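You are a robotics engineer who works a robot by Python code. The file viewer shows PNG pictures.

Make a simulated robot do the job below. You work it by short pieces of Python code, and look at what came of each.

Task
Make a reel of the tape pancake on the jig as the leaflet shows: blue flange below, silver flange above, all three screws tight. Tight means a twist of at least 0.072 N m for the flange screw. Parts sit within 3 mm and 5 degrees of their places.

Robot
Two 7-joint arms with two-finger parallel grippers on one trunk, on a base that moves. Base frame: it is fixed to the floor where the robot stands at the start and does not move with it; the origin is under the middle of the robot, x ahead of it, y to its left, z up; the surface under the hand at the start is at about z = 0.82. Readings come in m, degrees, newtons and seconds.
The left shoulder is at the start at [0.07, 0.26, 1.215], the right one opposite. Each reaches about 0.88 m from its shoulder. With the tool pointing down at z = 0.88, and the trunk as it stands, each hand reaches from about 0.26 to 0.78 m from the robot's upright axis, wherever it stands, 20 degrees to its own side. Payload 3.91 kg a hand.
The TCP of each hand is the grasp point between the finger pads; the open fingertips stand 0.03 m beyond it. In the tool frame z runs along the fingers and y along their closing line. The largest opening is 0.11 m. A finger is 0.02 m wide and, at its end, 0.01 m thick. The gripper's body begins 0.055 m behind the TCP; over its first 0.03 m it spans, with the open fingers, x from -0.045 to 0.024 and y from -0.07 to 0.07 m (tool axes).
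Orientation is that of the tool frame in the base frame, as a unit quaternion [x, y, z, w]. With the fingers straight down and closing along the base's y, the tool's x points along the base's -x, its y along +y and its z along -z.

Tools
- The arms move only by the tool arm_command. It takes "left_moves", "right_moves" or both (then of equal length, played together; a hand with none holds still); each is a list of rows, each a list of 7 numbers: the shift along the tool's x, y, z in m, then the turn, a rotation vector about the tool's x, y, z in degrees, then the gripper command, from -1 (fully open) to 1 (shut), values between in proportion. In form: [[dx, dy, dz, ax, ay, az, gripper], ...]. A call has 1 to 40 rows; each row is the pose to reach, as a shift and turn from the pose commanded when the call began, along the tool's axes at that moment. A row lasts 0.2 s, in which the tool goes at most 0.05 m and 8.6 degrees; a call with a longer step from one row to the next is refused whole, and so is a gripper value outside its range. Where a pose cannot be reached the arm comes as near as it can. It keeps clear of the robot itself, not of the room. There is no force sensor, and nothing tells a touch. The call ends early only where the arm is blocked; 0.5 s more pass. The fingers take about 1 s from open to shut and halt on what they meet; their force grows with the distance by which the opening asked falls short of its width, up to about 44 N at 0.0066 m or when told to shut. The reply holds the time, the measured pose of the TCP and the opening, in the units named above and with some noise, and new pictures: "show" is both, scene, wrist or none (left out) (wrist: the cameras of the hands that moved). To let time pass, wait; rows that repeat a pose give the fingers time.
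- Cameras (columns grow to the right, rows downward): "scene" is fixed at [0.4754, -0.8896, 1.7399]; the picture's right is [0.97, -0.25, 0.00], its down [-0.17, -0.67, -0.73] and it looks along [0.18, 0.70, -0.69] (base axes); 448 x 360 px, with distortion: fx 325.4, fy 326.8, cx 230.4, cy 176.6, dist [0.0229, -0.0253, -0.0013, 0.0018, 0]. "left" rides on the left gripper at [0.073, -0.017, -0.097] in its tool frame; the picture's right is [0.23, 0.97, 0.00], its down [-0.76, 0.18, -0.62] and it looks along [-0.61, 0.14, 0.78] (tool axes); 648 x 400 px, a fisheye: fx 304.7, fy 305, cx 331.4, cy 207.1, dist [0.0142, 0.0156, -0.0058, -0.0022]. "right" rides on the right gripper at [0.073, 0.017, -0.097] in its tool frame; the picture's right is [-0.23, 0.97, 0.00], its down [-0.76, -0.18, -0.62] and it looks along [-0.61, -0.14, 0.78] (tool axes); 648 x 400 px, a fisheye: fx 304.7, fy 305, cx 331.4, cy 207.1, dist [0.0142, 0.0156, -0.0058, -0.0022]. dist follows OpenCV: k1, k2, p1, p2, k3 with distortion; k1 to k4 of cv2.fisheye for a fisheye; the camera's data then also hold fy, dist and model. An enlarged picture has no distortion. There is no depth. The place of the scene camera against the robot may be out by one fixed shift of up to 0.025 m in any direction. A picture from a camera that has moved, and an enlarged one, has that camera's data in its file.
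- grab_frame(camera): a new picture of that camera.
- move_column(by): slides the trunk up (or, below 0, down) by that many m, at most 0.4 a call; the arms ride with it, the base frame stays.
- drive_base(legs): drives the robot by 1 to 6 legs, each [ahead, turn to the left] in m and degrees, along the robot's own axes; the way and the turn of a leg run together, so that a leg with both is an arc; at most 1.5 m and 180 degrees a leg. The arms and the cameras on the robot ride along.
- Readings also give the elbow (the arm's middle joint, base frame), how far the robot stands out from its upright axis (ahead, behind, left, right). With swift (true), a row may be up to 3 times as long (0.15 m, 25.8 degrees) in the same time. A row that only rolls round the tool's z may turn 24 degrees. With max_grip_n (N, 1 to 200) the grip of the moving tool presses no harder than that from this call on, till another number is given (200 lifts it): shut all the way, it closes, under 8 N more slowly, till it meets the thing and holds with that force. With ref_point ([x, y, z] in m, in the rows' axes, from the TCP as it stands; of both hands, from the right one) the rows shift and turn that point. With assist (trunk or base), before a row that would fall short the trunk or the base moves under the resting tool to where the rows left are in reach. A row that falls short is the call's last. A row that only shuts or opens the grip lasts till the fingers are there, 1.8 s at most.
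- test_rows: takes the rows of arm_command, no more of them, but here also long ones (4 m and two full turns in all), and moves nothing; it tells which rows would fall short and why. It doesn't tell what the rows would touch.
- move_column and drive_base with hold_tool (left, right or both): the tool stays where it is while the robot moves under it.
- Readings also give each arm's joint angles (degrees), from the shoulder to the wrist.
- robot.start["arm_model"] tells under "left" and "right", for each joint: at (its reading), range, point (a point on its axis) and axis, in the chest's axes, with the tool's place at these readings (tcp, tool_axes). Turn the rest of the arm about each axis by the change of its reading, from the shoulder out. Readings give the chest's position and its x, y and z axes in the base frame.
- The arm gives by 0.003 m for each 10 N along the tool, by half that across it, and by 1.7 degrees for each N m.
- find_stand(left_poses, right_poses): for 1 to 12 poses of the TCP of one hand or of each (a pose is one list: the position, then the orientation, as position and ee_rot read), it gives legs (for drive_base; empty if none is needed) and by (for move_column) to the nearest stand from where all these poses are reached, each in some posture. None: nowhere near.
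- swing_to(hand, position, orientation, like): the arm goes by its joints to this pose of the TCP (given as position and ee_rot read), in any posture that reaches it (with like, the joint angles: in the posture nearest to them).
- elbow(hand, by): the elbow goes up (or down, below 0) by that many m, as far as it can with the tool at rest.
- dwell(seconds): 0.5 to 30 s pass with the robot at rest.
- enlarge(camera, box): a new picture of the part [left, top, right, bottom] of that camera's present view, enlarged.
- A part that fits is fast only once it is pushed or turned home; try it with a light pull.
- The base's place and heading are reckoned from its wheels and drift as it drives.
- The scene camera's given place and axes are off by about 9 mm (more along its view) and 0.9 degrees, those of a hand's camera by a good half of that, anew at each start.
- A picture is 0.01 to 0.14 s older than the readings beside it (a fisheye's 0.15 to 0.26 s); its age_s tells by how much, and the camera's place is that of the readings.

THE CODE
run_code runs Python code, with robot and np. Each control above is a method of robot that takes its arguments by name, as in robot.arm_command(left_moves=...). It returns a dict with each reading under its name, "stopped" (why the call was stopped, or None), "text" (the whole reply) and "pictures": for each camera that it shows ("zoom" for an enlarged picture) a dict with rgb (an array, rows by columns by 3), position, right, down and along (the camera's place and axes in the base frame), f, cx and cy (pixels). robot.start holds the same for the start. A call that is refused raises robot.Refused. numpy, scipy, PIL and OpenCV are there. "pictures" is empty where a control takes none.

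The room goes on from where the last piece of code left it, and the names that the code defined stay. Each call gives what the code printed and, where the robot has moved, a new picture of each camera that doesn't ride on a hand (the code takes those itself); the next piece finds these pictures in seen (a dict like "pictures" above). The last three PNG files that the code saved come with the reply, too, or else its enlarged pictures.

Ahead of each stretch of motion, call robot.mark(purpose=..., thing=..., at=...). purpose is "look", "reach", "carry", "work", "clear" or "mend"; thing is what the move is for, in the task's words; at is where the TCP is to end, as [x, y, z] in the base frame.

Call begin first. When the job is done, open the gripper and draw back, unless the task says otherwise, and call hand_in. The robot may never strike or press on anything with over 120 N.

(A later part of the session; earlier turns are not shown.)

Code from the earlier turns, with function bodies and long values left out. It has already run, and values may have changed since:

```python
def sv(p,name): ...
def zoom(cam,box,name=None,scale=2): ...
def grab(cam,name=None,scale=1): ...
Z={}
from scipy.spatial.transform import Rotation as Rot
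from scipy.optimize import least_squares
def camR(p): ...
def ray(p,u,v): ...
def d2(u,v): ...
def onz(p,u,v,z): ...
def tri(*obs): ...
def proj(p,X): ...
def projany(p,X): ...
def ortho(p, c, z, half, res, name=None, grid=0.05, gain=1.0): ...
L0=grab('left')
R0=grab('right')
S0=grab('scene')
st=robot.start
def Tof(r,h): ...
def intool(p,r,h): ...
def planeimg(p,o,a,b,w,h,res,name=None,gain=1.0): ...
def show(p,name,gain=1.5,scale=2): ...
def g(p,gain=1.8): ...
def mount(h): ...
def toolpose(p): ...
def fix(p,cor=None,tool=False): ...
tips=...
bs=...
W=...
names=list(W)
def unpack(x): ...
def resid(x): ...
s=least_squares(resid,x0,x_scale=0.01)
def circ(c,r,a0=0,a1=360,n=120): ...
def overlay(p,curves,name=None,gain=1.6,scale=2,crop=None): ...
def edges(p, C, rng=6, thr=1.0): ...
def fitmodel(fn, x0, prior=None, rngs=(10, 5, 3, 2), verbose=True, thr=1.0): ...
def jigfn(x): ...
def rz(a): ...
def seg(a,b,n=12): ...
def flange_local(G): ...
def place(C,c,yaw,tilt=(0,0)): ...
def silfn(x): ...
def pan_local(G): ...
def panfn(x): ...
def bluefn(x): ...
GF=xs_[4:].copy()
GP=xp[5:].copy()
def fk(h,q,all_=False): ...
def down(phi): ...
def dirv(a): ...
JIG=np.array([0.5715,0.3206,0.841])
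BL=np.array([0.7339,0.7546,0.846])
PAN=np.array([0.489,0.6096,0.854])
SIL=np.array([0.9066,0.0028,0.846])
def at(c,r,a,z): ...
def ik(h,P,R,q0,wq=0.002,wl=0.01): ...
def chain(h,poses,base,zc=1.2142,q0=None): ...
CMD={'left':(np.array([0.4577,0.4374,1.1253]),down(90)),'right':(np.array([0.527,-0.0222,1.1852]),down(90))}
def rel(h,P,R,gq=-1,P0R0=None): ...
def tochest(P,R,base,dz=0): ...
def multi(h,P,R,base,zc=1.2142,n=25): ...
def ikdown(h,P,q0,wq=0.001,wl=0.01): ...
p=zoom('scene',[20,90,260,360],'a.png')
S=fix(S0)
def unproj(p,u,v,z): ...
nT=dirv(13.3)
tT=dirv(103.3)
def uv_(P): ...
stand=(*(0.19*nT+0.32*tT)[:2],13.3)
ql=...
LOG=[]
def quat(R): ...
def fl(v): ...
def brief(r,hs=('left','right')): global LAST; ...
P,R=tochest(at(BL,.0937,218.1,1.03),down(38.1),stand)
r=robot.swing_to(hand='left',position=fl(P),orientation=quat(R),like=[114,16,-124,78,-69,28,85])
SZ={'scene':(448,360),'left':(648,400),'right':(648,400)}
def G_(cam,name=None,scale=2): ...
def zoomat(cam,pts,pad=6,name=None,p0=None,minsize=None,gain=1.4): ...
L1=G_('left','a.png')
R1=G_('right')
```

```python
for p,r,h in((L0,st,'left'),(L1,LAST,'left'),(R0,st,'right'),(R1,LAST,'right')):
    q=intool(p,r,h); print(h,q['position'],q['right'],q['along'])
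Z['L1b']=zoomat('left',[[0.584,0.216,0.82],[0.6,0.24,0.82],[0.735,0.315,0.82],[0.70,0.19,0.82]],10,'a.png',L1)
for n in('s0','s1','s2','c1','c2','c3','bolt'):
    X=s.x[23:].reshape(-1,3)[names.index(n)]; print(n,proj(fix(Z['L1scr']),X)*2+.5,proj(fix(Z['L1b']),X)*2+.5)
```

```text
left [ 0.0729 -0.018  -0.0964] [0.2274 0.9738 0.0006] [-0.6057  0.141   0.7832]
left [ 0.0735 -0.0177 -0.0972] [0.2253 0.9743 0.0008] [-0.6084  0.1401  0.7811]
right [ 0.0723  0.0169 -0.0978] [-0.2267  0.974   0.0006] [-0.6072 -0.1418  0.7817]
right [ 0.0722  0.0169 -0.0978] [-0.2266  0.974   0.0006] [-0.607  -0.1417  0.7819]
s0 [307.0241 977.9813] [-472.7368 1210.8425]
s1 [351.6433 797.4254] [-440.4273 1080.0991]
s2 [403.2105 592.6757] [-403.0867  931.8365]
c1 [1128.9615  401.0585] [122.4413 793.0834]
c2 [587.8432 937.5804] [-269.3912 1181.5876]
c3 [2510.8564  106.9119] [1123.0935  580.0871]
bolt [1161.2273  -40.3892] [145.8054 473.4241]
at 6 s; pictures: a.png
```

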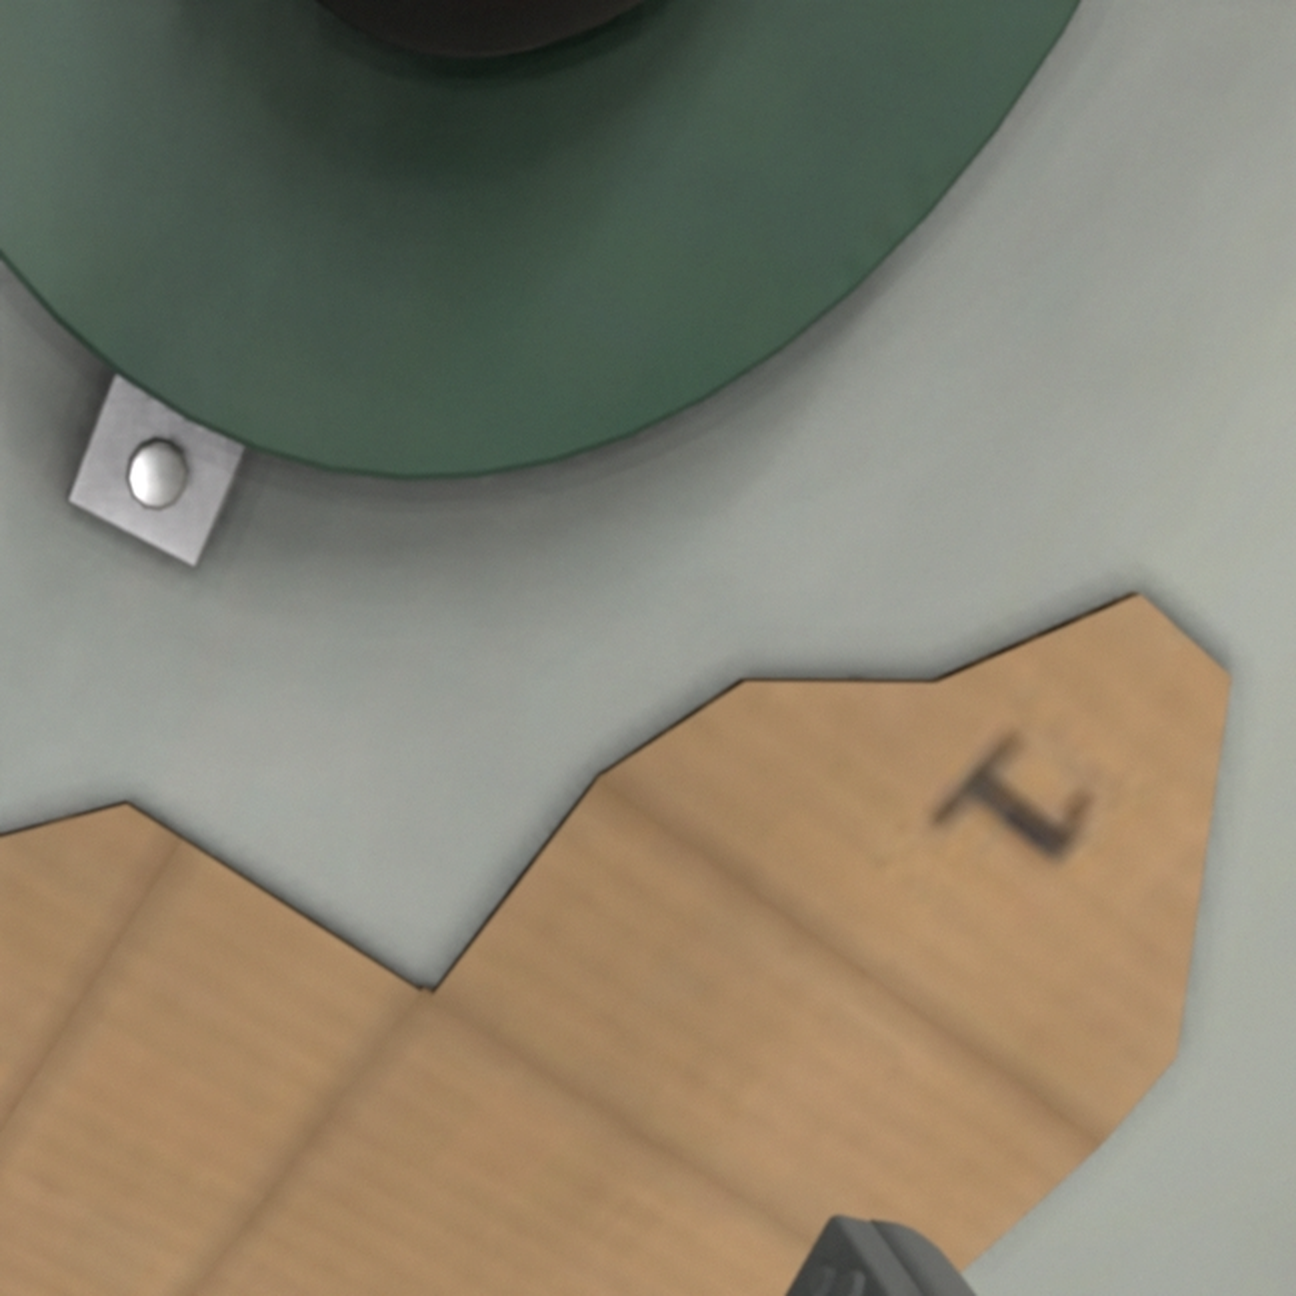

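```python
W['s0'].append(('L1scr',d2(313,986)));W['s1'].append(('L1scr',d2(357,806)));W['s2'].append(('L1scr',d2(407,607)))
W['c1']+=[('L1scr',d2(1136,414)),('L1b',d2(127,803))];W['c2'].append(('L1scr',d2(592,946)));W['c3'].append(('L1b',d2(1138,595)));W['tabd'].append(('L1b',d2(68,499)));W['bolt'].append(('L1b',d2(157,474)))
W['c5']=[('L1scr',d2(669,594)),('Rscr',d2(819,832)),('Lscr',d2(931,845))]
W['c6']=[('L1b',d2(1231,677)),('Rf2',d2(627,347)),('Lf1',d2(1252,796))]
W['r2']=[('L1scr',d2(406,472)),('Rscr',d2(906,596)),('Lscr',d2(829,717))]
W['r3']=[('L1scr',d2(271,1043)),('Rscr',d2(266,912)),('Lscr',d2(391,719))]
names=list(W); Zc={k:Z[k] for k in set([k for n in W for k,_ in W[n]]+[t[0] for t in tips+bs])}
def resid(x):
    cor=unpack(x); w,xb,zb,y0,y1=x[18:23]; P=x[23:].reshape(-1,3); out=[]
    F={k:fix(Zc[k],cor) for k in Zc}; FT={k:fix(Zc[k],cor,True) for k in Zc if k[0]!='S'}
    for k,uv,sx,sy in tips: out+=list((proj(FT[k],[sx*w,sy*0.055,0.03])-uv)/Z[k]['f']/0.002)
    for k,uv,sy,i in bs: out+=list((proj(FT[k],[xb,sy*(y0,y1)[i],zb])-uv)/Z[k]['f']/0.001)
    for n,X in zip(names,P):
        for k,uv in W[n]: out+=list((proj(F[k],X)-uv)/Z[k]['f']/0.001)
    out+=list(x[0:3]/0.007)+list(x[3:6]/0.009)+list(x[6:9]/0.007)+list(x[9:12]/0.009)+list(x[12:15]/0.02)+list(x[15:18]/0.016)+[(w-0.01)/0.001,(xb-0.022)/0.003]
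    return np.array(out)
x0=np.r_[s.x[:23],np.concatenate([tri(*[(fix(Z[k]),uv) for k,uv in W[n]])[0] for n in names])]
s=least_squares(resid,x0,x_scale=0.01)
COR=unpack(s.x.copy()); sd=np.sqrt(np.diag(np.linalg.inv(s.jac.T@s.jac)))
for i,c in enumerate(COR): print(c,COR[c][:3]*1000,np.degrees(COR[c][3:]),'sd',sd[6*i:6*i+3]*1000,np.degrees(sd[6*i+3:6*i+6]))
print(s.x[18:23],s.cost,len(s.fun)-len(s.x)); print(np.round(s.fun[:32],1))
WP=dict(zip(names,s.x[23:].reshape(-1,3)))
for n in names: print(n,WP[n],[(k,np.round((proj(fix(Z[k]),WP[n])-uv)/Z[k]['f']*1000,1).tolist()) for k,uv in W[n]])
```

```text
left [-8.6774 -1.7859  5.8637] [ 0.3358 -0.6181  0.3876] sd [0.2196 0.1457 0.2122] [0.0286 0.0572 0.0444]
right [ 3.8736 -2.0144  2.7902] [0.004 0.44  0.233] sd [0.2203 0.1297 0.2149] [0.0299 0.0415 0.0487]
scene [ -3.2585  10.1956 -10.161 ] [-0.1318 -0.0778 -0.0786] sd [6.3909 4.4809 7.5423] [0.2259 0.3264 0.1553]
[ 0.0097  0.0239 -0.063   0.0247  0.045 ] 37.43471440485317 96
[ 1.1 -0.5  1.1  0.3 -0.7 -0.1  0.2  0.2  0.8  0.6  1.3  0.2  0.4  0.8  0.3  0.5  0.8 -1.6 -0.5 -0.5 -1.4  1.7  0.9  1.2  0.1 -0.5 -0.3  0.6 -0.1
 -0.4 -0.   0.1]
keyB [0.5616 0.2833 0.8598] [('Rjig', [-0.1, -0.2]), ('Sjig', [0.7, -0.5])]
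keyC [0.5453 0.3478 0.8611] [('Rjig', [0.4, 0.9]), ('Ljig', [0.0, -1.0])]
bolt [0.5941 0.2268 0.8242] [('Rjig', [0.4, -1.0]), ('Sjig', [0.5, 0.4]), ('L1b', [0.3, 0.6])]
s0 [0.571  0.0575 0.8507] [('Rscr', [-0.5, -0.8]), ('Lscr', [0.2, 0.8]), ('Sjig', [-0.1, -0.2]), ('L1scr', [-0.3, 0.2])]
s1 [0.5643 0.0866 0.8501] [('Rscr', [-0.4, -1.0]), ('Lscr', [0.1, 0.7]), ('Sjig', [-0.1, -0.1]), ('L1scr', [-0.0, 0.2])]
s2 [0.5577 0.116  0.8497] [('Rscr', [-0.9, -0.9]), ('Lscr', [-0.9, 1.3]), ('Sjig', [-0.4, 0.1]), ('L1scr', [0.6, -1.0])]
c1 [0.6211 0.1834 0.8222] [('Rscr', [-0.4, 0.1]), ('Lscr', [-0.6, 0.4]), ('Sjig', [-0.1, 0.3]), ('L1scr', [-0.0, -0.2]), ('L1b', [0.3, -0.5])]
c2 [0.6025 0.0701 0.8228] [('Rscr', [0.4, 0.4]), ('Lscr', [-0.3, -0.6]), ('Sjig', [0.2, 0.2]), ('L1scr', [0.4, -0.1])]
r1 [0.5564 0.0344 0.826 ] [('Rscr', [-0.4, -0.5]), ('Lscr', [0.0, 0.4]), ('Sjig', [0.1, -0.3])]
c3 [0.735  0.3126 0.8206] [('Rf2', [-0.2, 1.7]), ('Lf1', [-0.7, 0.8]), ('Sjig', [0.7, 0.5]), ('L1b', [-0.6, -1.4])]
c4 [ 0.7707 -0.06    0.8251] [('Rsil', [0.1, 1.9]), ('Lf1', [0.2, -1.7]), ('Ssil', [-0.2, -0.8])]
tabc [0.5385 0.4188 0.8205] [('Rjig', [-0.2, -0.5]), ('Ljig', [-0.0, 0.6])]
tabd [0.585  0.215  0.8213] [('Rjig', [0.4, -0.6]), ('Ljig', [0.1, -0.4]), ('Sjig', [-0.1, 0.1]), ('L1b', [0.3, 0.7])]
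ph1 [0.4693 0.5666 0.8538] [('Lpan', [-0.0, 0.1]), ('Sfar', [-0.4, 0.2])]
ph2 [0.4652 0.6489 0.8531] [('Lpan', [-0.0, 0.1]), ('Sfar', [-0.6, 0.3])]
bp1 [0.7803 0.7351 0.855 ] [('Lblue', [-0.1, -0.2]), ('Sfar', [0.3, -0.7])]
sh1 [0.8616 0.0199 0.8508] [('Rsil', [0.0, 0.1]), ('Ssil', [-0.1, 0.1])]
sh2 [ 0.912  -0.0446  0.8512] [('Rsil', [0.1, 0.1]), ('Ssil', [-0.1, 0.2])]
sh3 [0.9431 0.0312 0.8506] [('Rsil', [0.1, 0.1]), ('Ssil', [-0.1, 0.2])]
c5 [0.5845 0.1252 0.8223] [('L1scr', [-0.1, -0.1]), ('Rscr', [-0.1, -0.1]), ('Lscr', [0.0, 0.2])]
c6 [0.7577 0.3147 0.8232] [('L1b', [-0.9, -1.0]), ('Rf2', [0.1, 1.8]), ('Lf1', [0.1, 0.9])]
r2 [0.5502 0.1295 0.8459] [('L1scr', [1.3, -0.4]), ('Rscr', [-0.4, -1.3]), ('Lscr', [-1.1, 0.5])]
r3 [0.5702 0.0426 0.8469] [('L1scr', [0.5, -1.1]), ('Rscr', [-0.2, 0.2]), ('Lscr', [-0.8, 0.3])]
at 6 s; pictures: none, as the robot has not moved
```

```python
def nudge(p,e):
    q=dict(p); t,Rt=toolpose(p) if p['cam']!='scene' else (np.array(p['position']),None); dR=Rot.from_rotvec(e[3:]).as_matrix()
    q['position']=t+e[:3]+dR@(np.array(p['position'])-t); q['right'],q['down'],q['along']=(dR@camR(p)).T; return q
def vid(k): return None if k[0]=='S' else (2 if k.startswith('L1') else (0 if k[0]=='L' else 1))
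def resid2(x):
    cor=unpack(x); w,xb,zb,y0,y1=x[18:23]; E=x[23:41].reshape(3,6); P=x[41:].reshape(-1,3); out=[]
    F={k:fix(Zc[k] if vid(k) is None else nudge(Zc[k],E[vid(k)]),cor) for k in Zc}; FT={k:fix(Zc[k],cor,True) for k in Zc if k[0]!='S'}
    for k,uv,sx,sy in tips: out+=list((proj(FT[k],[sx*w,sy*0.055,0.03])-uv)/Z[k]['f']/0.002)
    for k,uv,sy,i in bs: out+=list((proj(FT[k],[xb,sy*(y0,y1)[i],zb])-uv)/Z[k]['f']/0.0007)
    for n,X in zip(names,P):
        for k,uv in W[n]: out+=list((proj(F[k],X)-uv)/Z[k]['f']/0.0007)
    D=dict(zip(names,P))
    for grp in(['c1','c2','c3','c4','c5','c6'],['s0','s1','s2'],['sh1','sh2','sh3'],['tabc','tabd'],['r2','r3'],['ph1','ph2']):
        zz=np.array([D[n][2] for n in grp]); out+=list((zz-zz.mean())/0.0003)
    out+=list((E[:,:3]/0.0005).ravel())+list((E[:,3:]/0.002).ravel())
    out+=list(x[0:3]/0.007)+list(x[3:6]/0.009)+list(x[6:9]/0.007)+list(x[9:12]/0.009)+list(x[12:15]/0.02)+list(x[15:18]/0.016)+[(w-0.01)/0.001,(xb-0.022)/0.003]
    return np.array(out)
s2=least_squares(resid2,np.r_[s.x[:23],np.zeros(18),s.x[23:]],x_scale=0.01)
COR=unpack(s2.x.copy()); sd=np.sqrt(np.diag(np.linalg.inv(s2.jac.T@s2.jac)))
for i,c in enumerate(COR): print(c,COR[c][:3]*1000,np.degrees(COR[c][3:]),'sd',sd[6*i:6*i+3]*1000,np.degrees(sd[6*i+3:6*i+6]))
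print(s2.x[18:23],s2.cost,len(s2.fun)-len(s2.x)); print(np.round(s2.fun[:32],1))
E=s2.x[23:41].reshape(3,6); print(E[:,:3]*1000,np.degrees(E[:,3:]))
WP=dict(zip(names,s2.x[41:].reshape(-1,3)))
for n in names: print(n,WP[n])
```

```text
left [-9.096  -2.2102  6.0732] [ 0.1581 -0.4916  0.2963] sd [0.2842 0.1659 0.2578] [0.0382 0.1156 0.0508]
right [ 3.8007 -1.9069  3.0554] [-0.0131  0.3503  0.2069] sd [0.3041 0.1625 0.2796] [0.0413 0.128  0.0651]
scene [ 2.729   2.9255 -7.1785] [-0.0127  0.158   0.0611] sd [4.7724 3.6332 5.7072] [0.1707 0.2379 0.124 ]
[ 0.0096  0.0232 -0.0625  0.025   0.0455] 45.56808356468663 114
[ 0.4 -0.6  0.3  0.3 -0.7  0.1  0.2  0.3 -0.3  0.3  0.2 -0.1 -0.1  0.5 -0.2  0.  -0.4 -0.4  0.6  0.3 -0.4  1.1  0.2 -0.8  0.3 -0.6 -0.4  0.9  0.5
 -0.6 -0.3  0.2]
[[ 0.4361 -0.6895  0.3869]
 [-0.5413  0.081   0.6914]
 [ 0.1035  0.6066 -1.0738]] [[ 0.053  -0.0457  0.0218]
 [ 0.0349  0.0405  0.0046]
 [-0.0127  0.0627  0.0847]]
keyB [0.5615 0.2841 0.8603]
keyC [0.5452 0.3485 0.8618]
bolt [0.5943 0.228  0.824 ]
s0 [0.5718 0.0584 0.8491]
s1 [0.5649 0.0877 0.849 ]
s2 [0.5582 0.1171 0.8489]
c1 [0.6214 0.1847 0.8217]
c2 [0.6032 0.0713 0.8215]
r1 [0.5572 0.0353 0.8245]
c3 [0.7344 0.3137 0.8213]
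c4 [ 0.7729 -0.0599  0.8219]
tabc [0.5383 0.4195 0.8213]
tabd [0.5852 0.2162 0.8211]
ph1 [0.4686 0.5658 0.8573]
ph2 [0.4643 0.6472 0.8574]
bp1 [0.7794 0.7356 0.8565]
sh1 [0.8641 0.0208 0.849 ]
sh2 [ 0.9151 -0.0441  0.849 ]
sh3 [0.946  0.0322 0.849 ]
c5 [0.585  0.1264 0.8215]
c6 [0.7581 0.3162 0.822 ]
r2 [0.5507 0.1306 0.8452]
r3 [0.5709 0.0435 0.8452]
at 6 s; pictures: none, as the robot has not moved
```

```python
d=np.hypot(stand[0],stand[1]); a=np.degrees(np.arctan2(stand[1],stand[0])); print(d,a)
robot.mark(purpose='reach',thing='blue flange',at=fl(at(BL,.0937,218.1,0.868)))
r=robot.drive_base(legs=[[0,float(a)],[float(d),0],[0,float(13.3-a)]])
print(r['text'])
def resync(r,hs=('left','right')):
    for h in hs: CMD[h]=Tof(r,h)
CH0={h:CMD[h] for h in CMD}
brief(r)
L2=G_('left','a.png');R2=G_('right','b.png')
```

```text
0.37215588131856797 72.6002774491856
t: 13.9
left_position: [0.6644, 0.7125, 1.0296]
left_ee_rot: [0.44, 0.898, -0.001, 0.002]
left_opening: 0.1102
left_joint angles: [112.5, 17.1, -120.7, 77.3, -71.4, 26.1, 83.3]
left_elbow: [0.4419, 0.8024, 1.34]
right_position: [0.6339, 0.4688, 1.1853]
right_ee_rot: [-0.115, 0.993, -0.001, 0.0]
right_opening: 0.1098
right_joint angles: [142.9, -7.2, -137.0, 85.9, -36.8, 55.6, -172.2]
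right_elbow: [0.4621, 0.2542, 1.4991]
trunk travel left (down, up): [-0.725, 0.215]
robot x, y, heading: [0.1158, 0.3679, 13.1]
stands out: [0.681, 0.284, 0.43, 0.323]
chest position: [0.1161, 0.3706, 1.214]
chest axes: [[0.9737, 0.2278, -0.0002], [-0.2278, 0.9737, -0.0008], [0.0001, 0.0008, 1.0]]
t 13.9 stopped None
left [0.6644 0.7125 1.0296] phi 37.8 z [ 0.003 -0.004 -1.   ] open 0.1102 [112.5, 17.1, -120.7, 77.3, -71.4, 26.1, 83.3] err mm [ 51.6 506.3  -0.4]
right [0.6339 0.4688 1.1853] phi 103.2 z [ 0.    -0.002 -1.   ] open 0.1098 [142.9, -7.2, -137.0, 85.9, -36.8, 55.6, -172.2] err mm [106.9 491.    0.1]
at 14 s; pictures: scene, a.png, b.png
```

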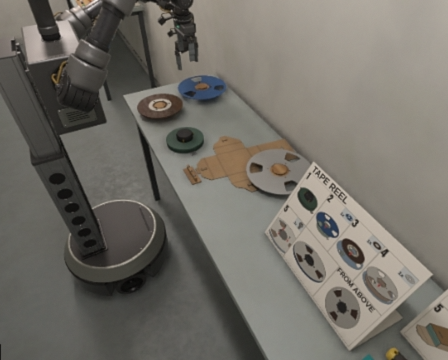

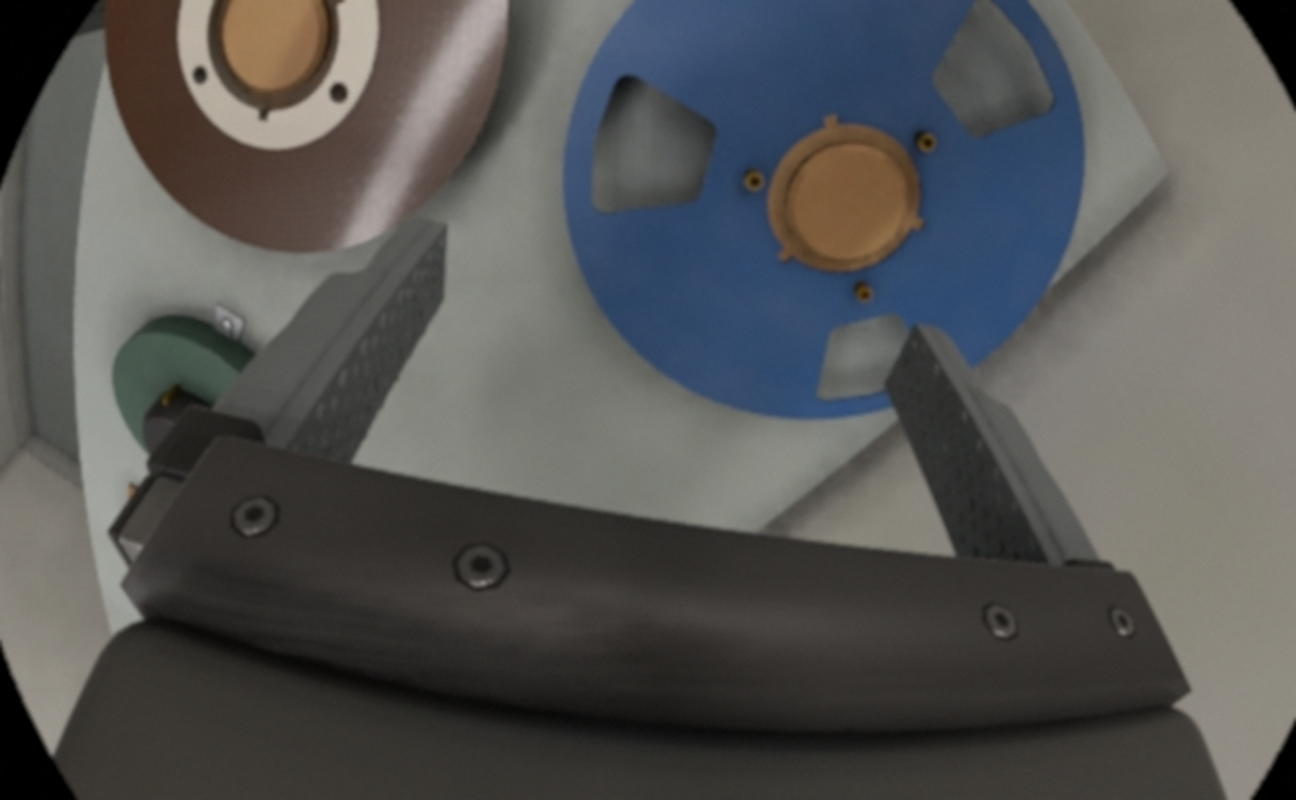

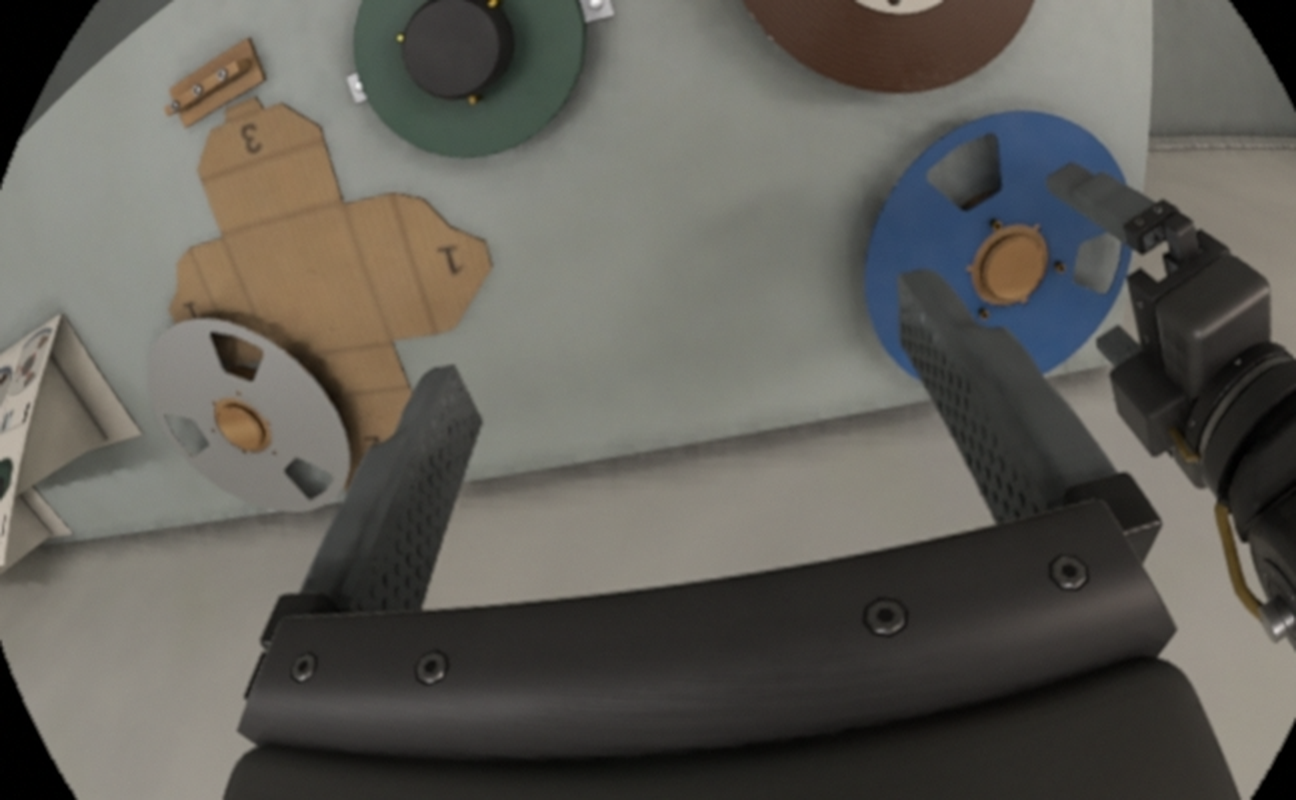

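```python
B2=rz(13.15); 
CMD['left']=(np.array([0.1161,0.3706,0])+B2@(CH0['left'][0]-[0.0009,0,0]),B2@CH0['left'][1]); CMD['right']=(np.array([0.1161,0.3706,0])+B2@(CH0['right'][0]-[0.0009,0,0]),B2@CH0['right'][1])
print(CMD['left'][0],CMD['right'][0],toolpose(L2)[0],toolpose(R2)[0])
Z['L2blue']=zoomat('left',circ(BL,0.135),4,p0=L2); Z['R2blue']=zoomat('right',circ(BL,0.135),4,p0=R2)
Z['R2jig']=zoomat('right',circ(JIG,0.11),4,p0=R2); Z['R2key']=zoomat('right',circ(JIG+[0,0,0.02],0.05),4,p0=R2)
Z['L2pan']=zoomat('left',circ(PAN,0.07),4,p0=L2)
S2=G_('scene'); Z['S2jig']=zoomat('scene',circ(JIG,0.1),4,p0=S2,minsize=60);Z['S2pan']=zoomat('scene',circ(PAN,0.12),4,p0=S2);Z['S2blue']=zoomat('scene',circ(BL,0.14),4,p0=S2)
F={k:fix(Z[k]) for k in Z}
def fitflange(pics,x0,tilt=False,holes=True,rngs=(20,10,4,2),prior=None):
    C=flange_local(GF)
    def fn(x): return [(p,place(v,x[:3],x[3]*1000,x[4:6] if tilt else (0,0))) for p in pics for n,v in C.items() if holes or not n.startswith('hole')]
    x=fitmodel(fn,list(x0[:3])+[x0[3]/1000]+([0,0] if tilt else []),rngs=rngs,prior=prior); x[3]*=1000; return x
def flcv(x): return np.vstack([place(v,x[:3],x[3],x[4:6] if len(x)>4 else (0,0)) for v in flange_local(GF).values()])
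for ks in(['L2blue'],['R2blue'],['S2blue'],['L2blue','R2blue']):
    xb=fitflange([F[k] for k in ks],[0.735,0.754,0.848,-21.9],holes=False); print(ks,xb)
overlay(F['L2blue'],[flcv(xb)],'a.png'); show(Z['R2key'],'b.png',1.8); show(Z['S2pan'],'c.png',1.8,3)
```

```text
[0.665  0.7106 1.03  ] [0.6335 0.4687 1.1852] [0.6645 0.7102 1.0295] [0.6343 0.4694 1.1866]
n 370 med 0.36 inl 0.8
['L2blue'] [  0.7359   0.7568   0.8468 -22.0575]
n 328 med 0.48 inl 0.68
['R2blue'] [  0.7381   0.7599   0.8488 -22.2147]
n 361 med 0.31 inl 0.74
['S2blue'] [  0.7349   0.7553   0.8464 -22.1549]
n 508 med 0.46 inl 0.66
['L2blue', 'R2blue'] [  0.7358   0.7568   0.8468 -21.8952]
at 14 s; pictures: a.png, b.png, c.png
```

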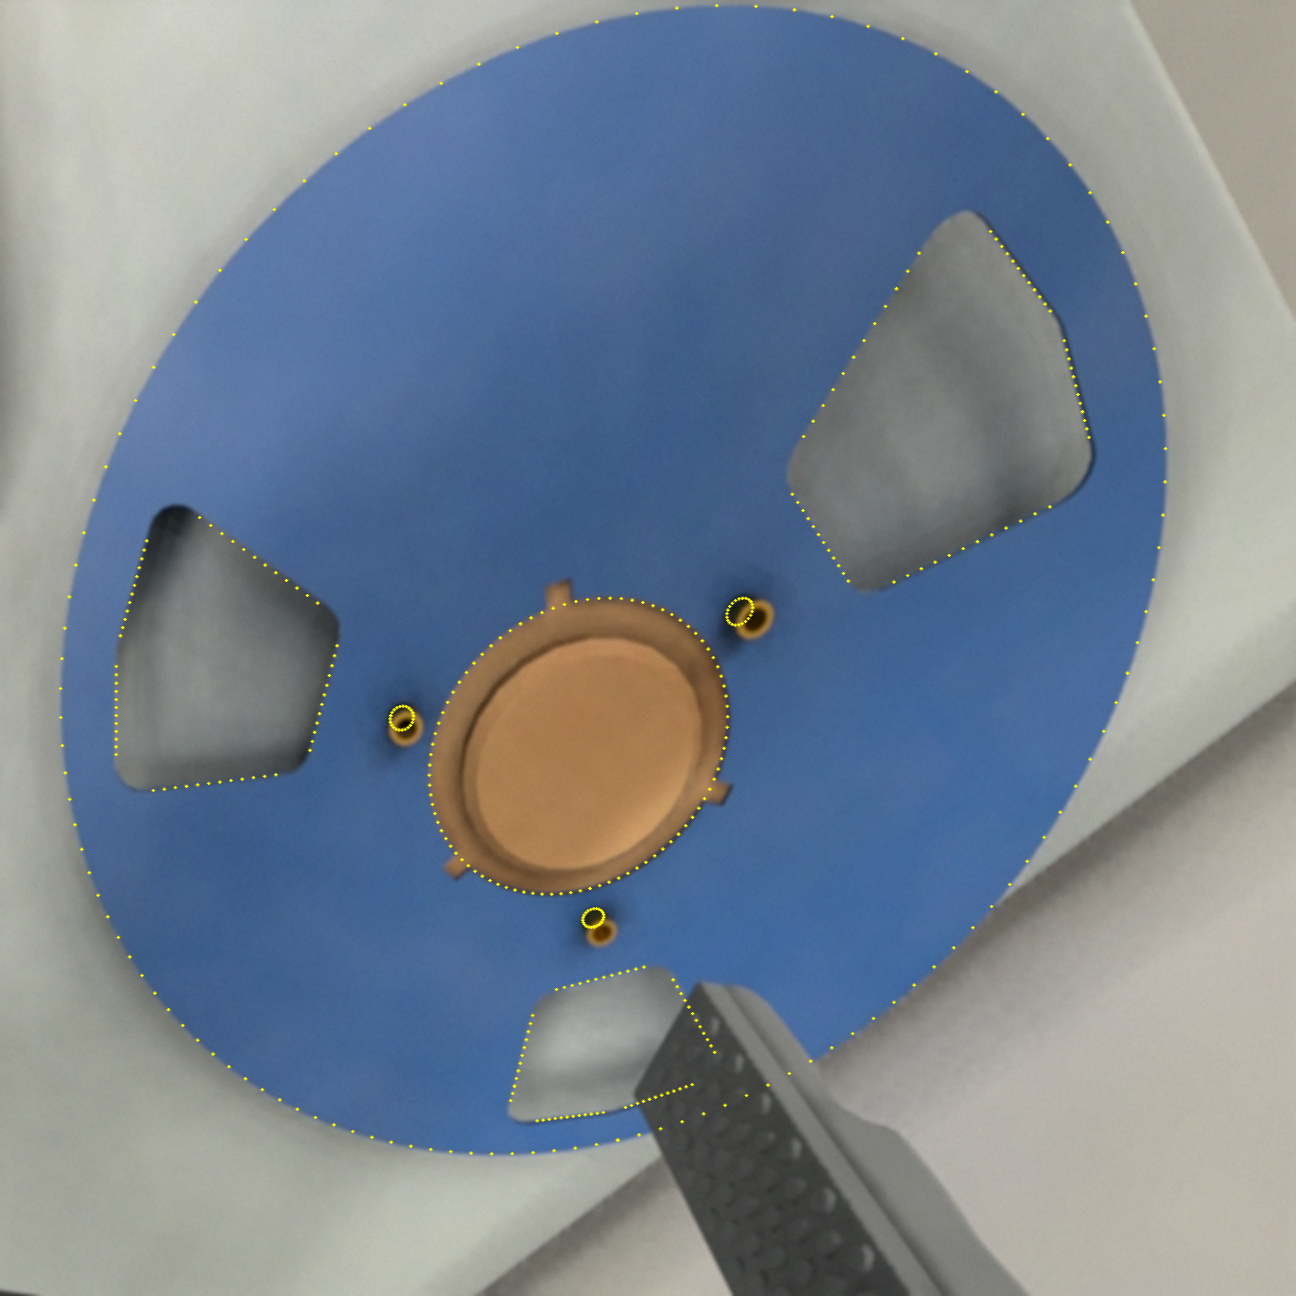

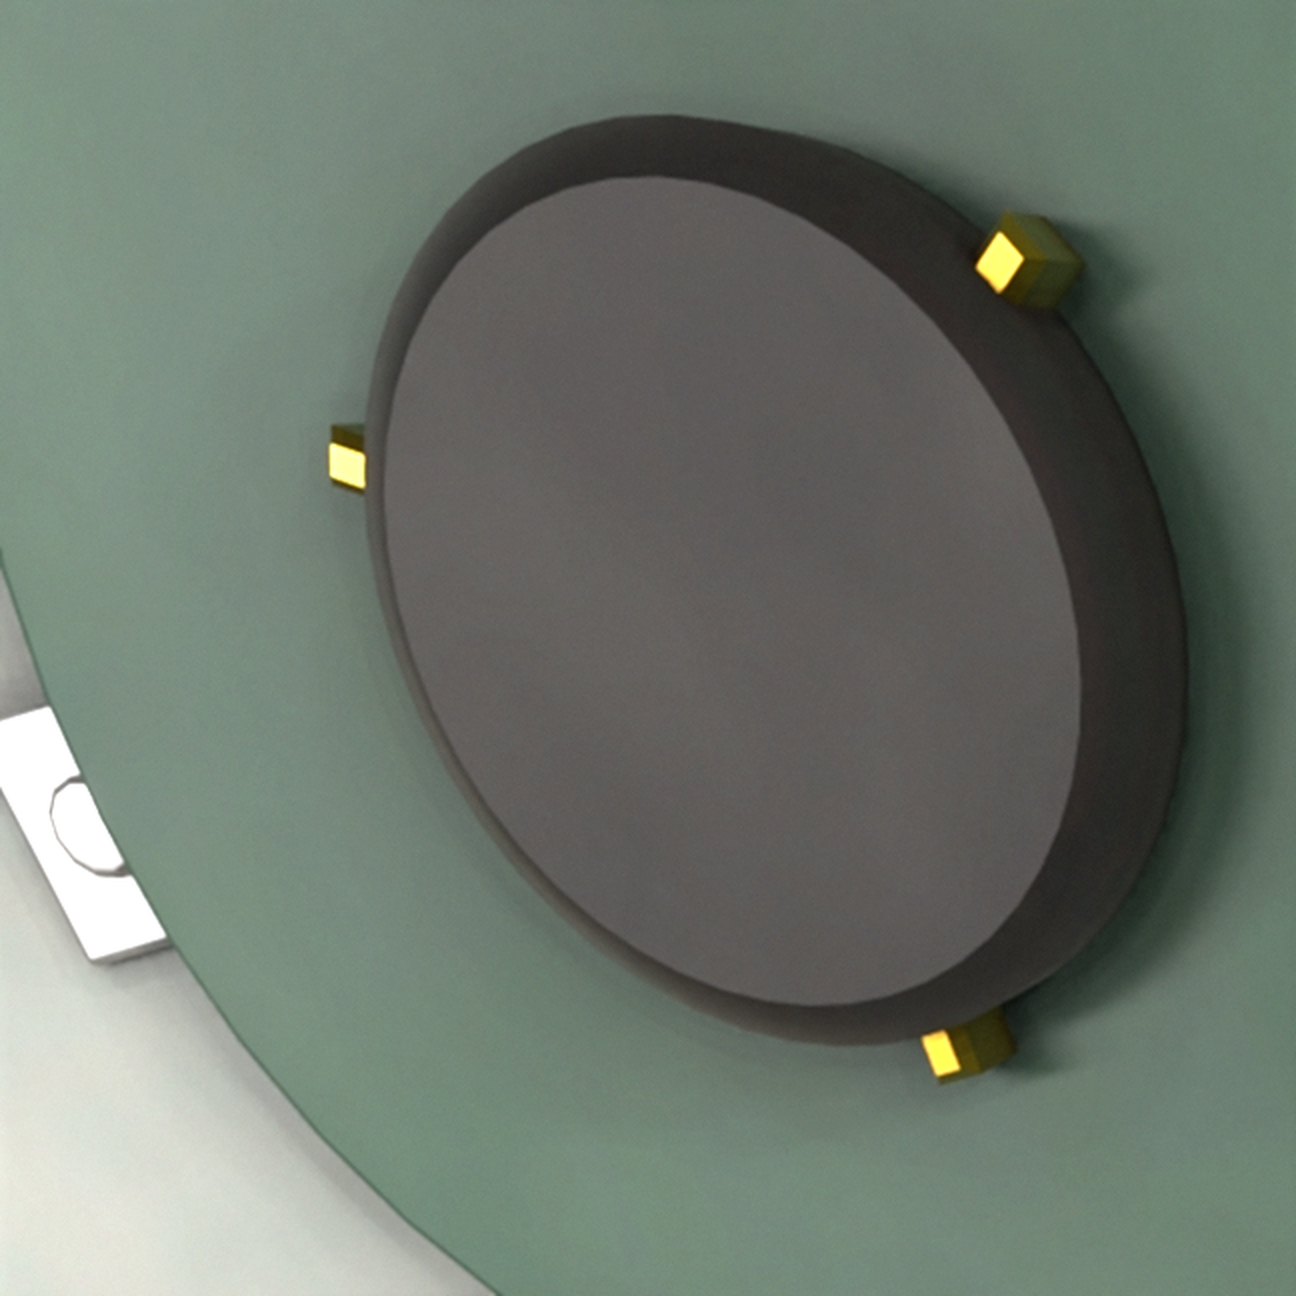

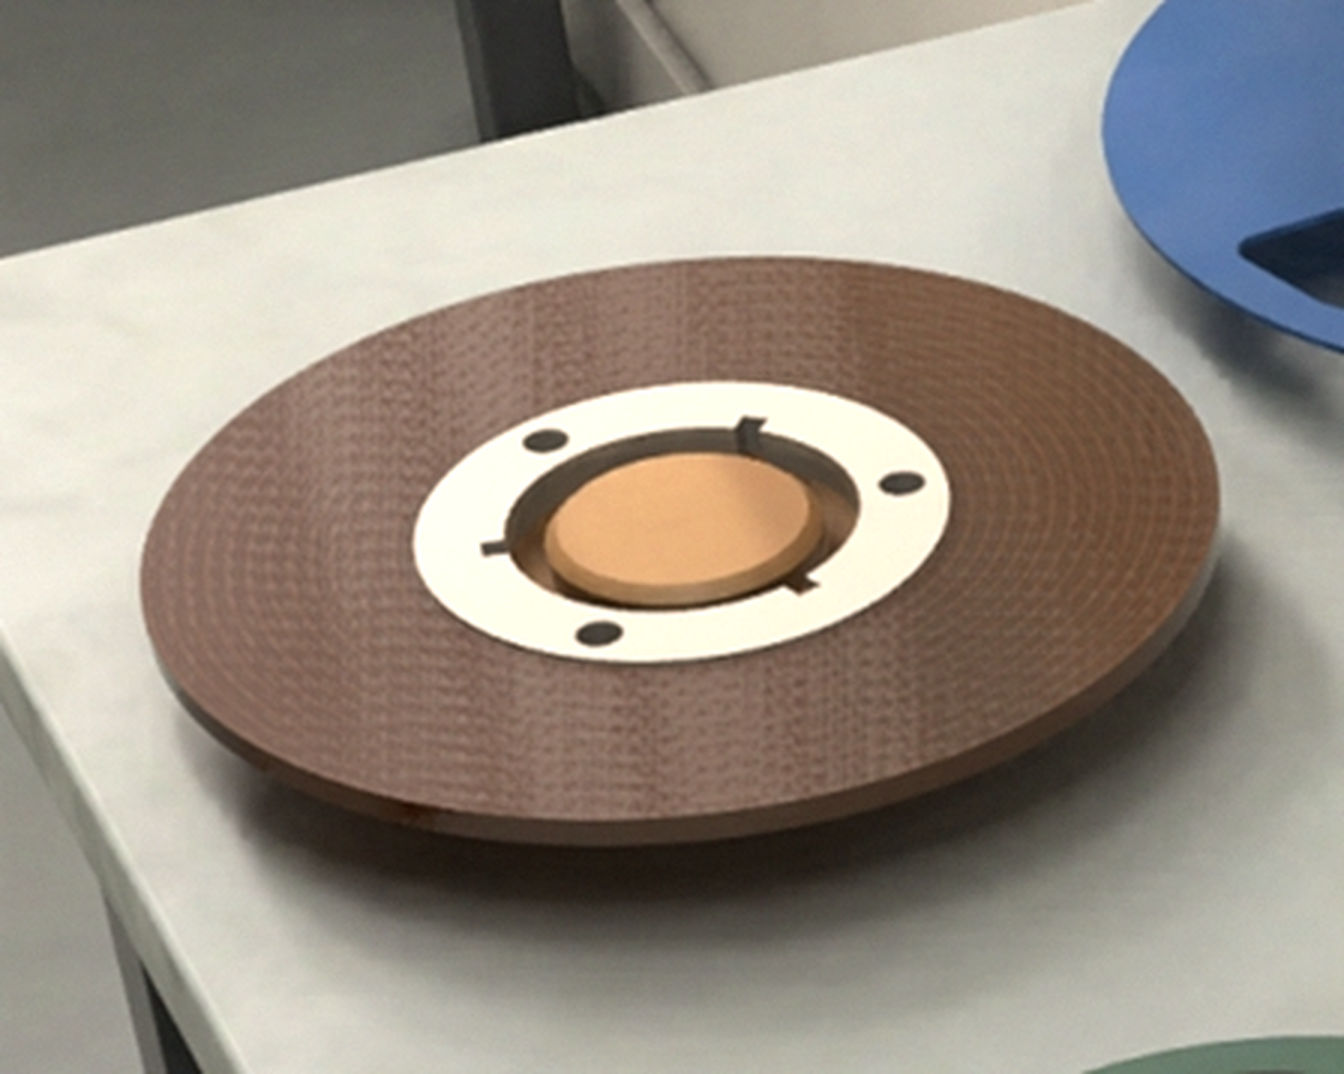

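```python
def jigfn2(x):
    cx,cy,zb=x[:3]
    return [(F['R2jig'],circ((cx,cy,zb-0.0005),0.0849,n=160)),(F['R2key'],circ((cx,cy,zb+0.0277),0.033)),(F['R2key'],circ((cx,cy,zb),0.0371,20,140,40))]
xj2=fitmodel(jigfn2,[0.573,0.323,0.843],rngs=(25,12,4,2)); print(xj2)
for uv in[(1000,262),(941,1053),(347,466)]:
    X=onz(F['R2key'],*d2(*uv),xj2[2]+0.019); d=X-xj2; print(np.hypot(d[0],d[1]),np.degrees(np.arctan2(d[1],d[0]))%120)
for uv in[(1003,232),(1024,260),(999,291),(977,264),(1013,212),(1046,217),(1083,265),(1043,260)]:
    for dz in(0.019,0):
        d=(onz(F['R2key'],*d2(*uv),xj2[2]+dz)-xj2)@rz(133.3); print(uv,dz,(d*1000).round(1),end=' | ')
    print()
overlay(F['R2key'],[C for p,C in jigfn2(xj2)],'a.png')
def panfn(x):
    C=pan_local([x[5]]+list(GP[1:])); o=[(F[k],place(v,x[:3]+np.array([0,0,-x[4] if n=='rim' else 0]),x[3]*1000)) for k in ks for n,v in C.items()]
    if 'S2pan' in ks: o.append((F['S2pan'],circ(x[:3]-[0,0,x[6]],x[5],200,330)))
    return o
for ks in(['S2pan'],['L2pan']):
    xp2=fitmodel(panfn,[0.490,0.610,0.856,0.003,0.001,0.115,0.009],rngs=(14,6,4,2),prior=lambda x:[(x[5]-0.115)/0.001,(x[4]-0.001)/0.001,(x[6]-0.009)/0.003]); print(ks,xp2)
```

```text
n 237 med 0.27 inl 0.83
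[0.5754 0.3279 0.8425]
0.039652305819883826 12.729116222525164
0.039588334742780826 13.025579530403638
0.039793347185937473 12.929116299081471
(1003, 232) 0.019 [41.7  0.7 19. ] | (1003, 232) 0 [38.4  4.4  0. ] | 
(1024, 260) 0.019 [41.4 -1.9 19. ] | (1024, 260) 0 [38.1  1.7  0. ] | 
(999, 291) 0.019 [37.8 -1.6 19. ] | (999, 291) 0 [34.3  2.   0. ] | 
(977, 264) 0.019 [37.9  1.  19. ] | (977, 264) 0 [34.5  4.7  0. ] | 
(1013, 212) 0.019 [43.6  0.9 19. ] | (1013, 212) 0 [40.4  4.6  0. ] | 
(1046, 217) 0.019 [45.6 -1.5 19. ] | (1046, 217) 0 [42.4  2.1  0. ] | 
(1083, 265) 0.019 [45.2 -6.  19. ] | (1083, 265) 0 [42.1 -2.6  0. ] | 
(1043, 260) 0.019 [42.7 -3.1 19. ] | (1043, 260) 0 [39.5  0.4  0. ] | 
n 517 med 0.12 inl 0.99
['S2pan'] [0.4905 0.6124 0.854  0.0029 0.0015 0.1151 0.0014]
n 279 med 0.38 inl 0.68
['L2pan'] [0.4918 0.6135 0.8545 0.0029 0.0018 0.1154 0.009 ]
at 14 s; pictures: a.png
```

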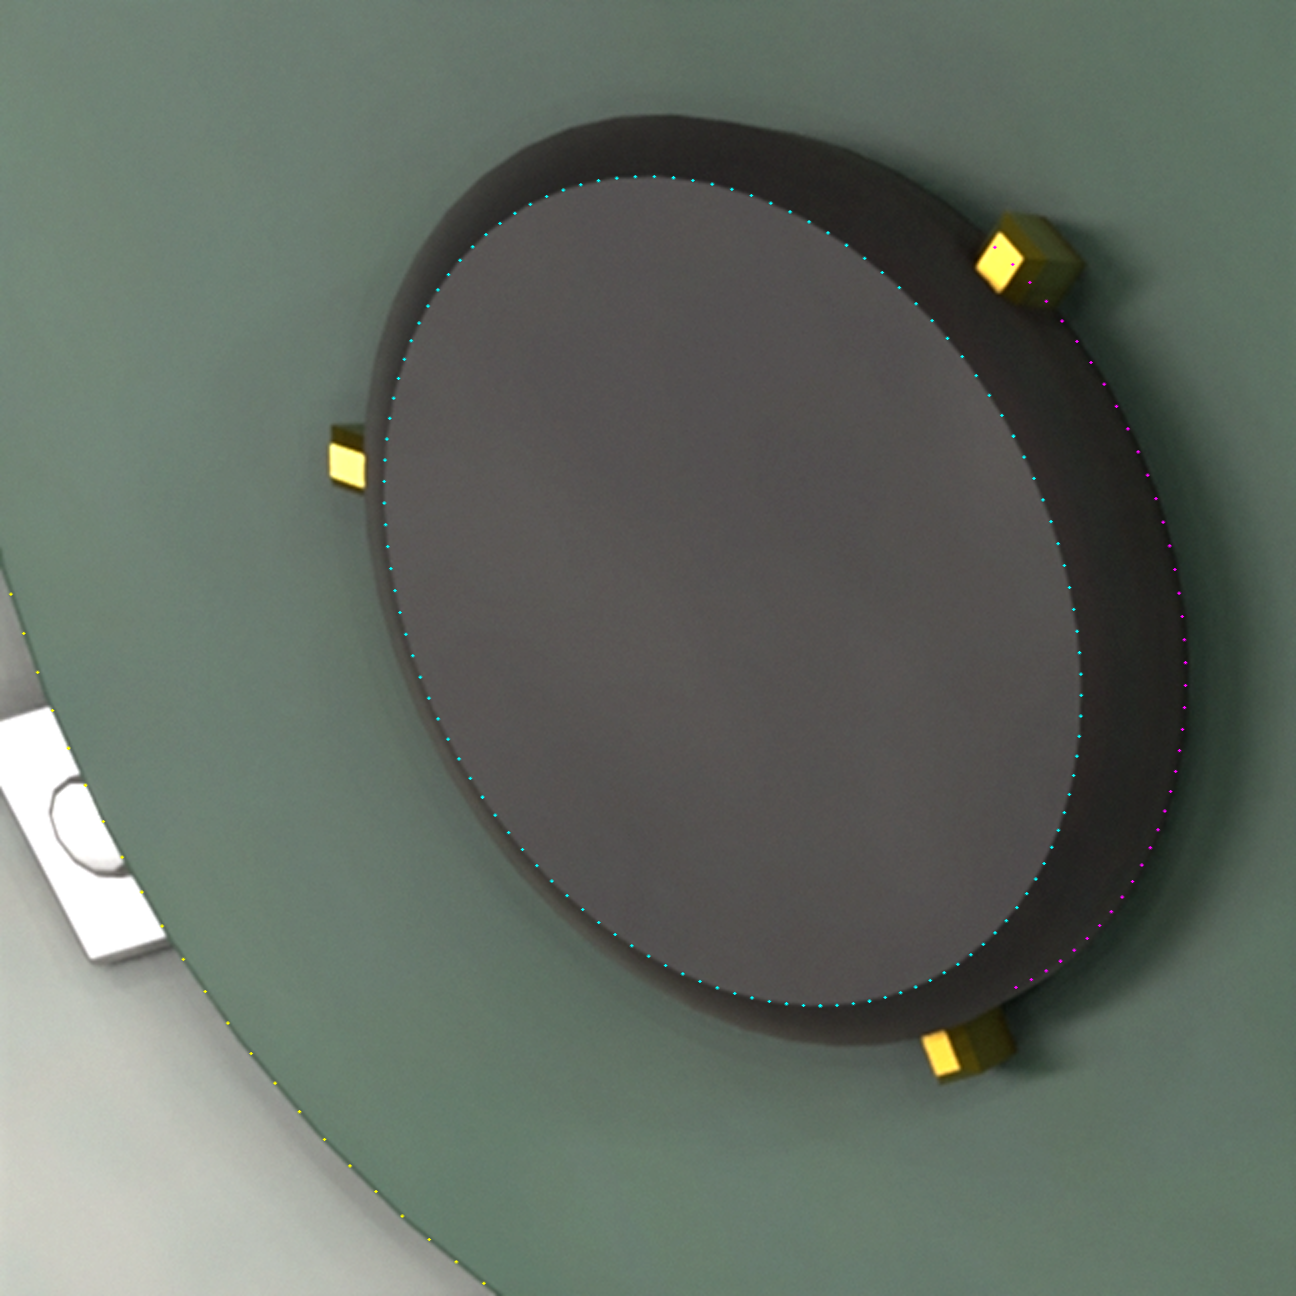

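```python
def gcmd(o): return float(np.clip(1-o/0.055,-1,1))
GR={'left':-1.0,'right':-1.0}
def ease(n,k=0.25):
    # trapezoid speed profile, n samples in (0,1]
    t=np.arange(1,n+1)/n; v=1/(1-k)
    return np.where(t<k,v*t*t/(2*k),np.where(t>1-k,1-v*(1-t)**2/(2*k),v*(t-k/2)))
def torows(h,poses):
    rows=[];prev=np.zeros(3)
    for P,R,gq in poses:
        r=rel(h,P,R,float(gq)); v=np.array(r[3:6]); n=np.linalg.norm(v)
        if n>1e-6:
            alt=v*(1-360/n)
            if np.linalg.norm(alt-prev)<np.linalg.norm(v-prev): v=alt
        prev=v; rows.append(r[:3]+fl(v)+[r[6]])
    return rows
def run(left=None,right=None,test=False,quiet=False,**kw):
    a={}; D={'left':left,'right':right}
    n=max(len(v) for v in D.values() if v)
    for h,v in D.items():
        if v: D[h]=list(v)+[v[-1]]*(n-len(v)); a[h+'_moves']=torows(h,D[h])
    if test: print(robot.test_rows(**a)['text']); return
    r=robot.arm_command(**a,**kw)
    for h,v in D.items():
        if v: CMD[h]=(np.array(v[-1][0],float),v[-1][1]); GR[h]=v[-1][2]
    brief(r,[] if quiet and not r['stopped'] else [h for h in D if D[h]])
    if r['stopped'] or 'short' in r['text']: print(r['text'])
    return r
def phiof(R): return np.degrees(np.arctan2(R[1,1],R[0,1]))
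def line(h,P1,R1,n,g1=None,start=None,dphi=None,gfrac=1.0):
    P0,R0=start[:2] if start else CMD[h]; g0=start[2] if start else GR[h]; g1=g0 if g1 is None else g1
    rv=Rot.from_matrix(R1@R0.T).as_rotvec() if dphi is None else np.array([0,0,np.radians(dphi)])
    out=[(P0+s*(np.array(P1)-P0),Rot.from_rotvec(rv*s).as_matrix()@R0,g0+(g1-g0)*min(1,(i+1)/n/gfrac)) for i,s in enumerate(ease(n))]
    out[-1]=(np.array(P1,float),R1,g1); return out
BL=np.array([0.7359,0.7568,0.847]); BLa=218.0; JIG=np.array([0.5745,0.326,0.8425]); KEY=12.9; PAN=np.array([0.4918,0.6135,0.855])
Lm=line('left',at(BL,.0937,BLa,0.895),down(BLa-180),12,gcmd(0.02),gfrac=0.8)
park=0.68*nT-0.01*tT+[0,0,1.07]
Rm=line('right',park,down(-140),38,dphi=-140-phiof(CMD['right'][1]))
run(Lm,Rm,test=True)
```

```text
every row is in reach
at 14 s; pictures: scene
```

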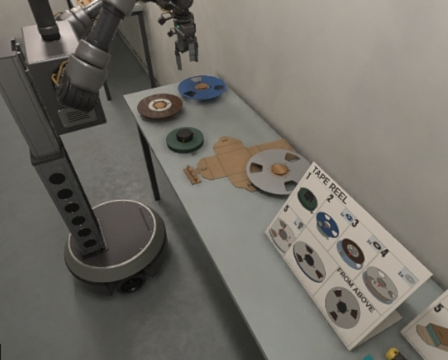

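```python
def curve(h,pts,n,Rs=None,g1=None,gfrac=1.0,dphi=None,R1=None,rfrac=1.0,start=None):
    # Bezier through control points (first = present), eased by arc length
    P0,R0=start[:2] if start else CMD[h]; g0=start[2] if start else GR[h]; g1=g0 if g1 is None else g1
    C=np.array([P0]+[np.array(p,float) for p in pts]); t=np.linspace(0,1,400)[:,None,None]; B=np.repeat(C[None],400,0)
    while B.shape[1]>1: B=B[:,:-1]*(1-t)+B[:,1:]*t
    B=B[:,0]; L=np.r_[0,np.cumsum(np.linalg.norm(np.diff(B,axis=0),axis=1))]; L/=L[-1]
    rv=np.zeros(3) if (R1 is None and dphi is None) else (Rot.from_matrix(R1@R0.T).as_rotvec() if dphi is None else np.array([0,0,np.radians(dphi)]))
    m=max(1,int(round(n*rfrac))); sr=np.r_[ease(m),np.ones(n-m)]
    return [(np.array([np.interp(s,L,B[:,k]) for k in range(3)]),Rot.from_rotvec(rv*sr[i]).as_matrix()@R0,g0+(g1-g0)*min(1,(i+1)/n/gfrac)) for i,s in enumerate(ease(n))]
T=at(BL,.0937,BLa,0.867)
Lm=curve('left',[T+[0,0,0.1],T+[0,0,0.05],T],38,R1=down(BLa-180),rfrac=0.5,g1=gcmd(0.02),gfrac=0.5)
robot.mark(purpose='reach',thing='blue flange',at=fl(T))
r=run(Lm,Rm)
L3=G_('left','a.png');R3=G_('right','b.png')
Z['L3w']=zoomat('left',[T+[0,0,-0.02]+0.04*dirv(a) for a in range(0,360,45)],4,'c.png',L3)
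```

```text
t 21.8 stopped None
left [0.6622 0.6998 0.8674] phi 37.8 z [-0.004 -0.005 -1.   ] open 0.0198 [95.7, 15.3, -123.1, 73.4, -60.9, 14.2, 84.8] err mm [0.1 0.7 0.4]
right [0.6654 0.1472 1.07  ] phi -140.2 z [-0.001  0.003 -1.   ] open 0.1098 [128.3, 43.9, -124.9, 112.1, -73.9, 22.3, 36.4] err mm [1.3 0.5 0. ]
at 22 s; pictures: scene, a.png, b.png, c.png
```

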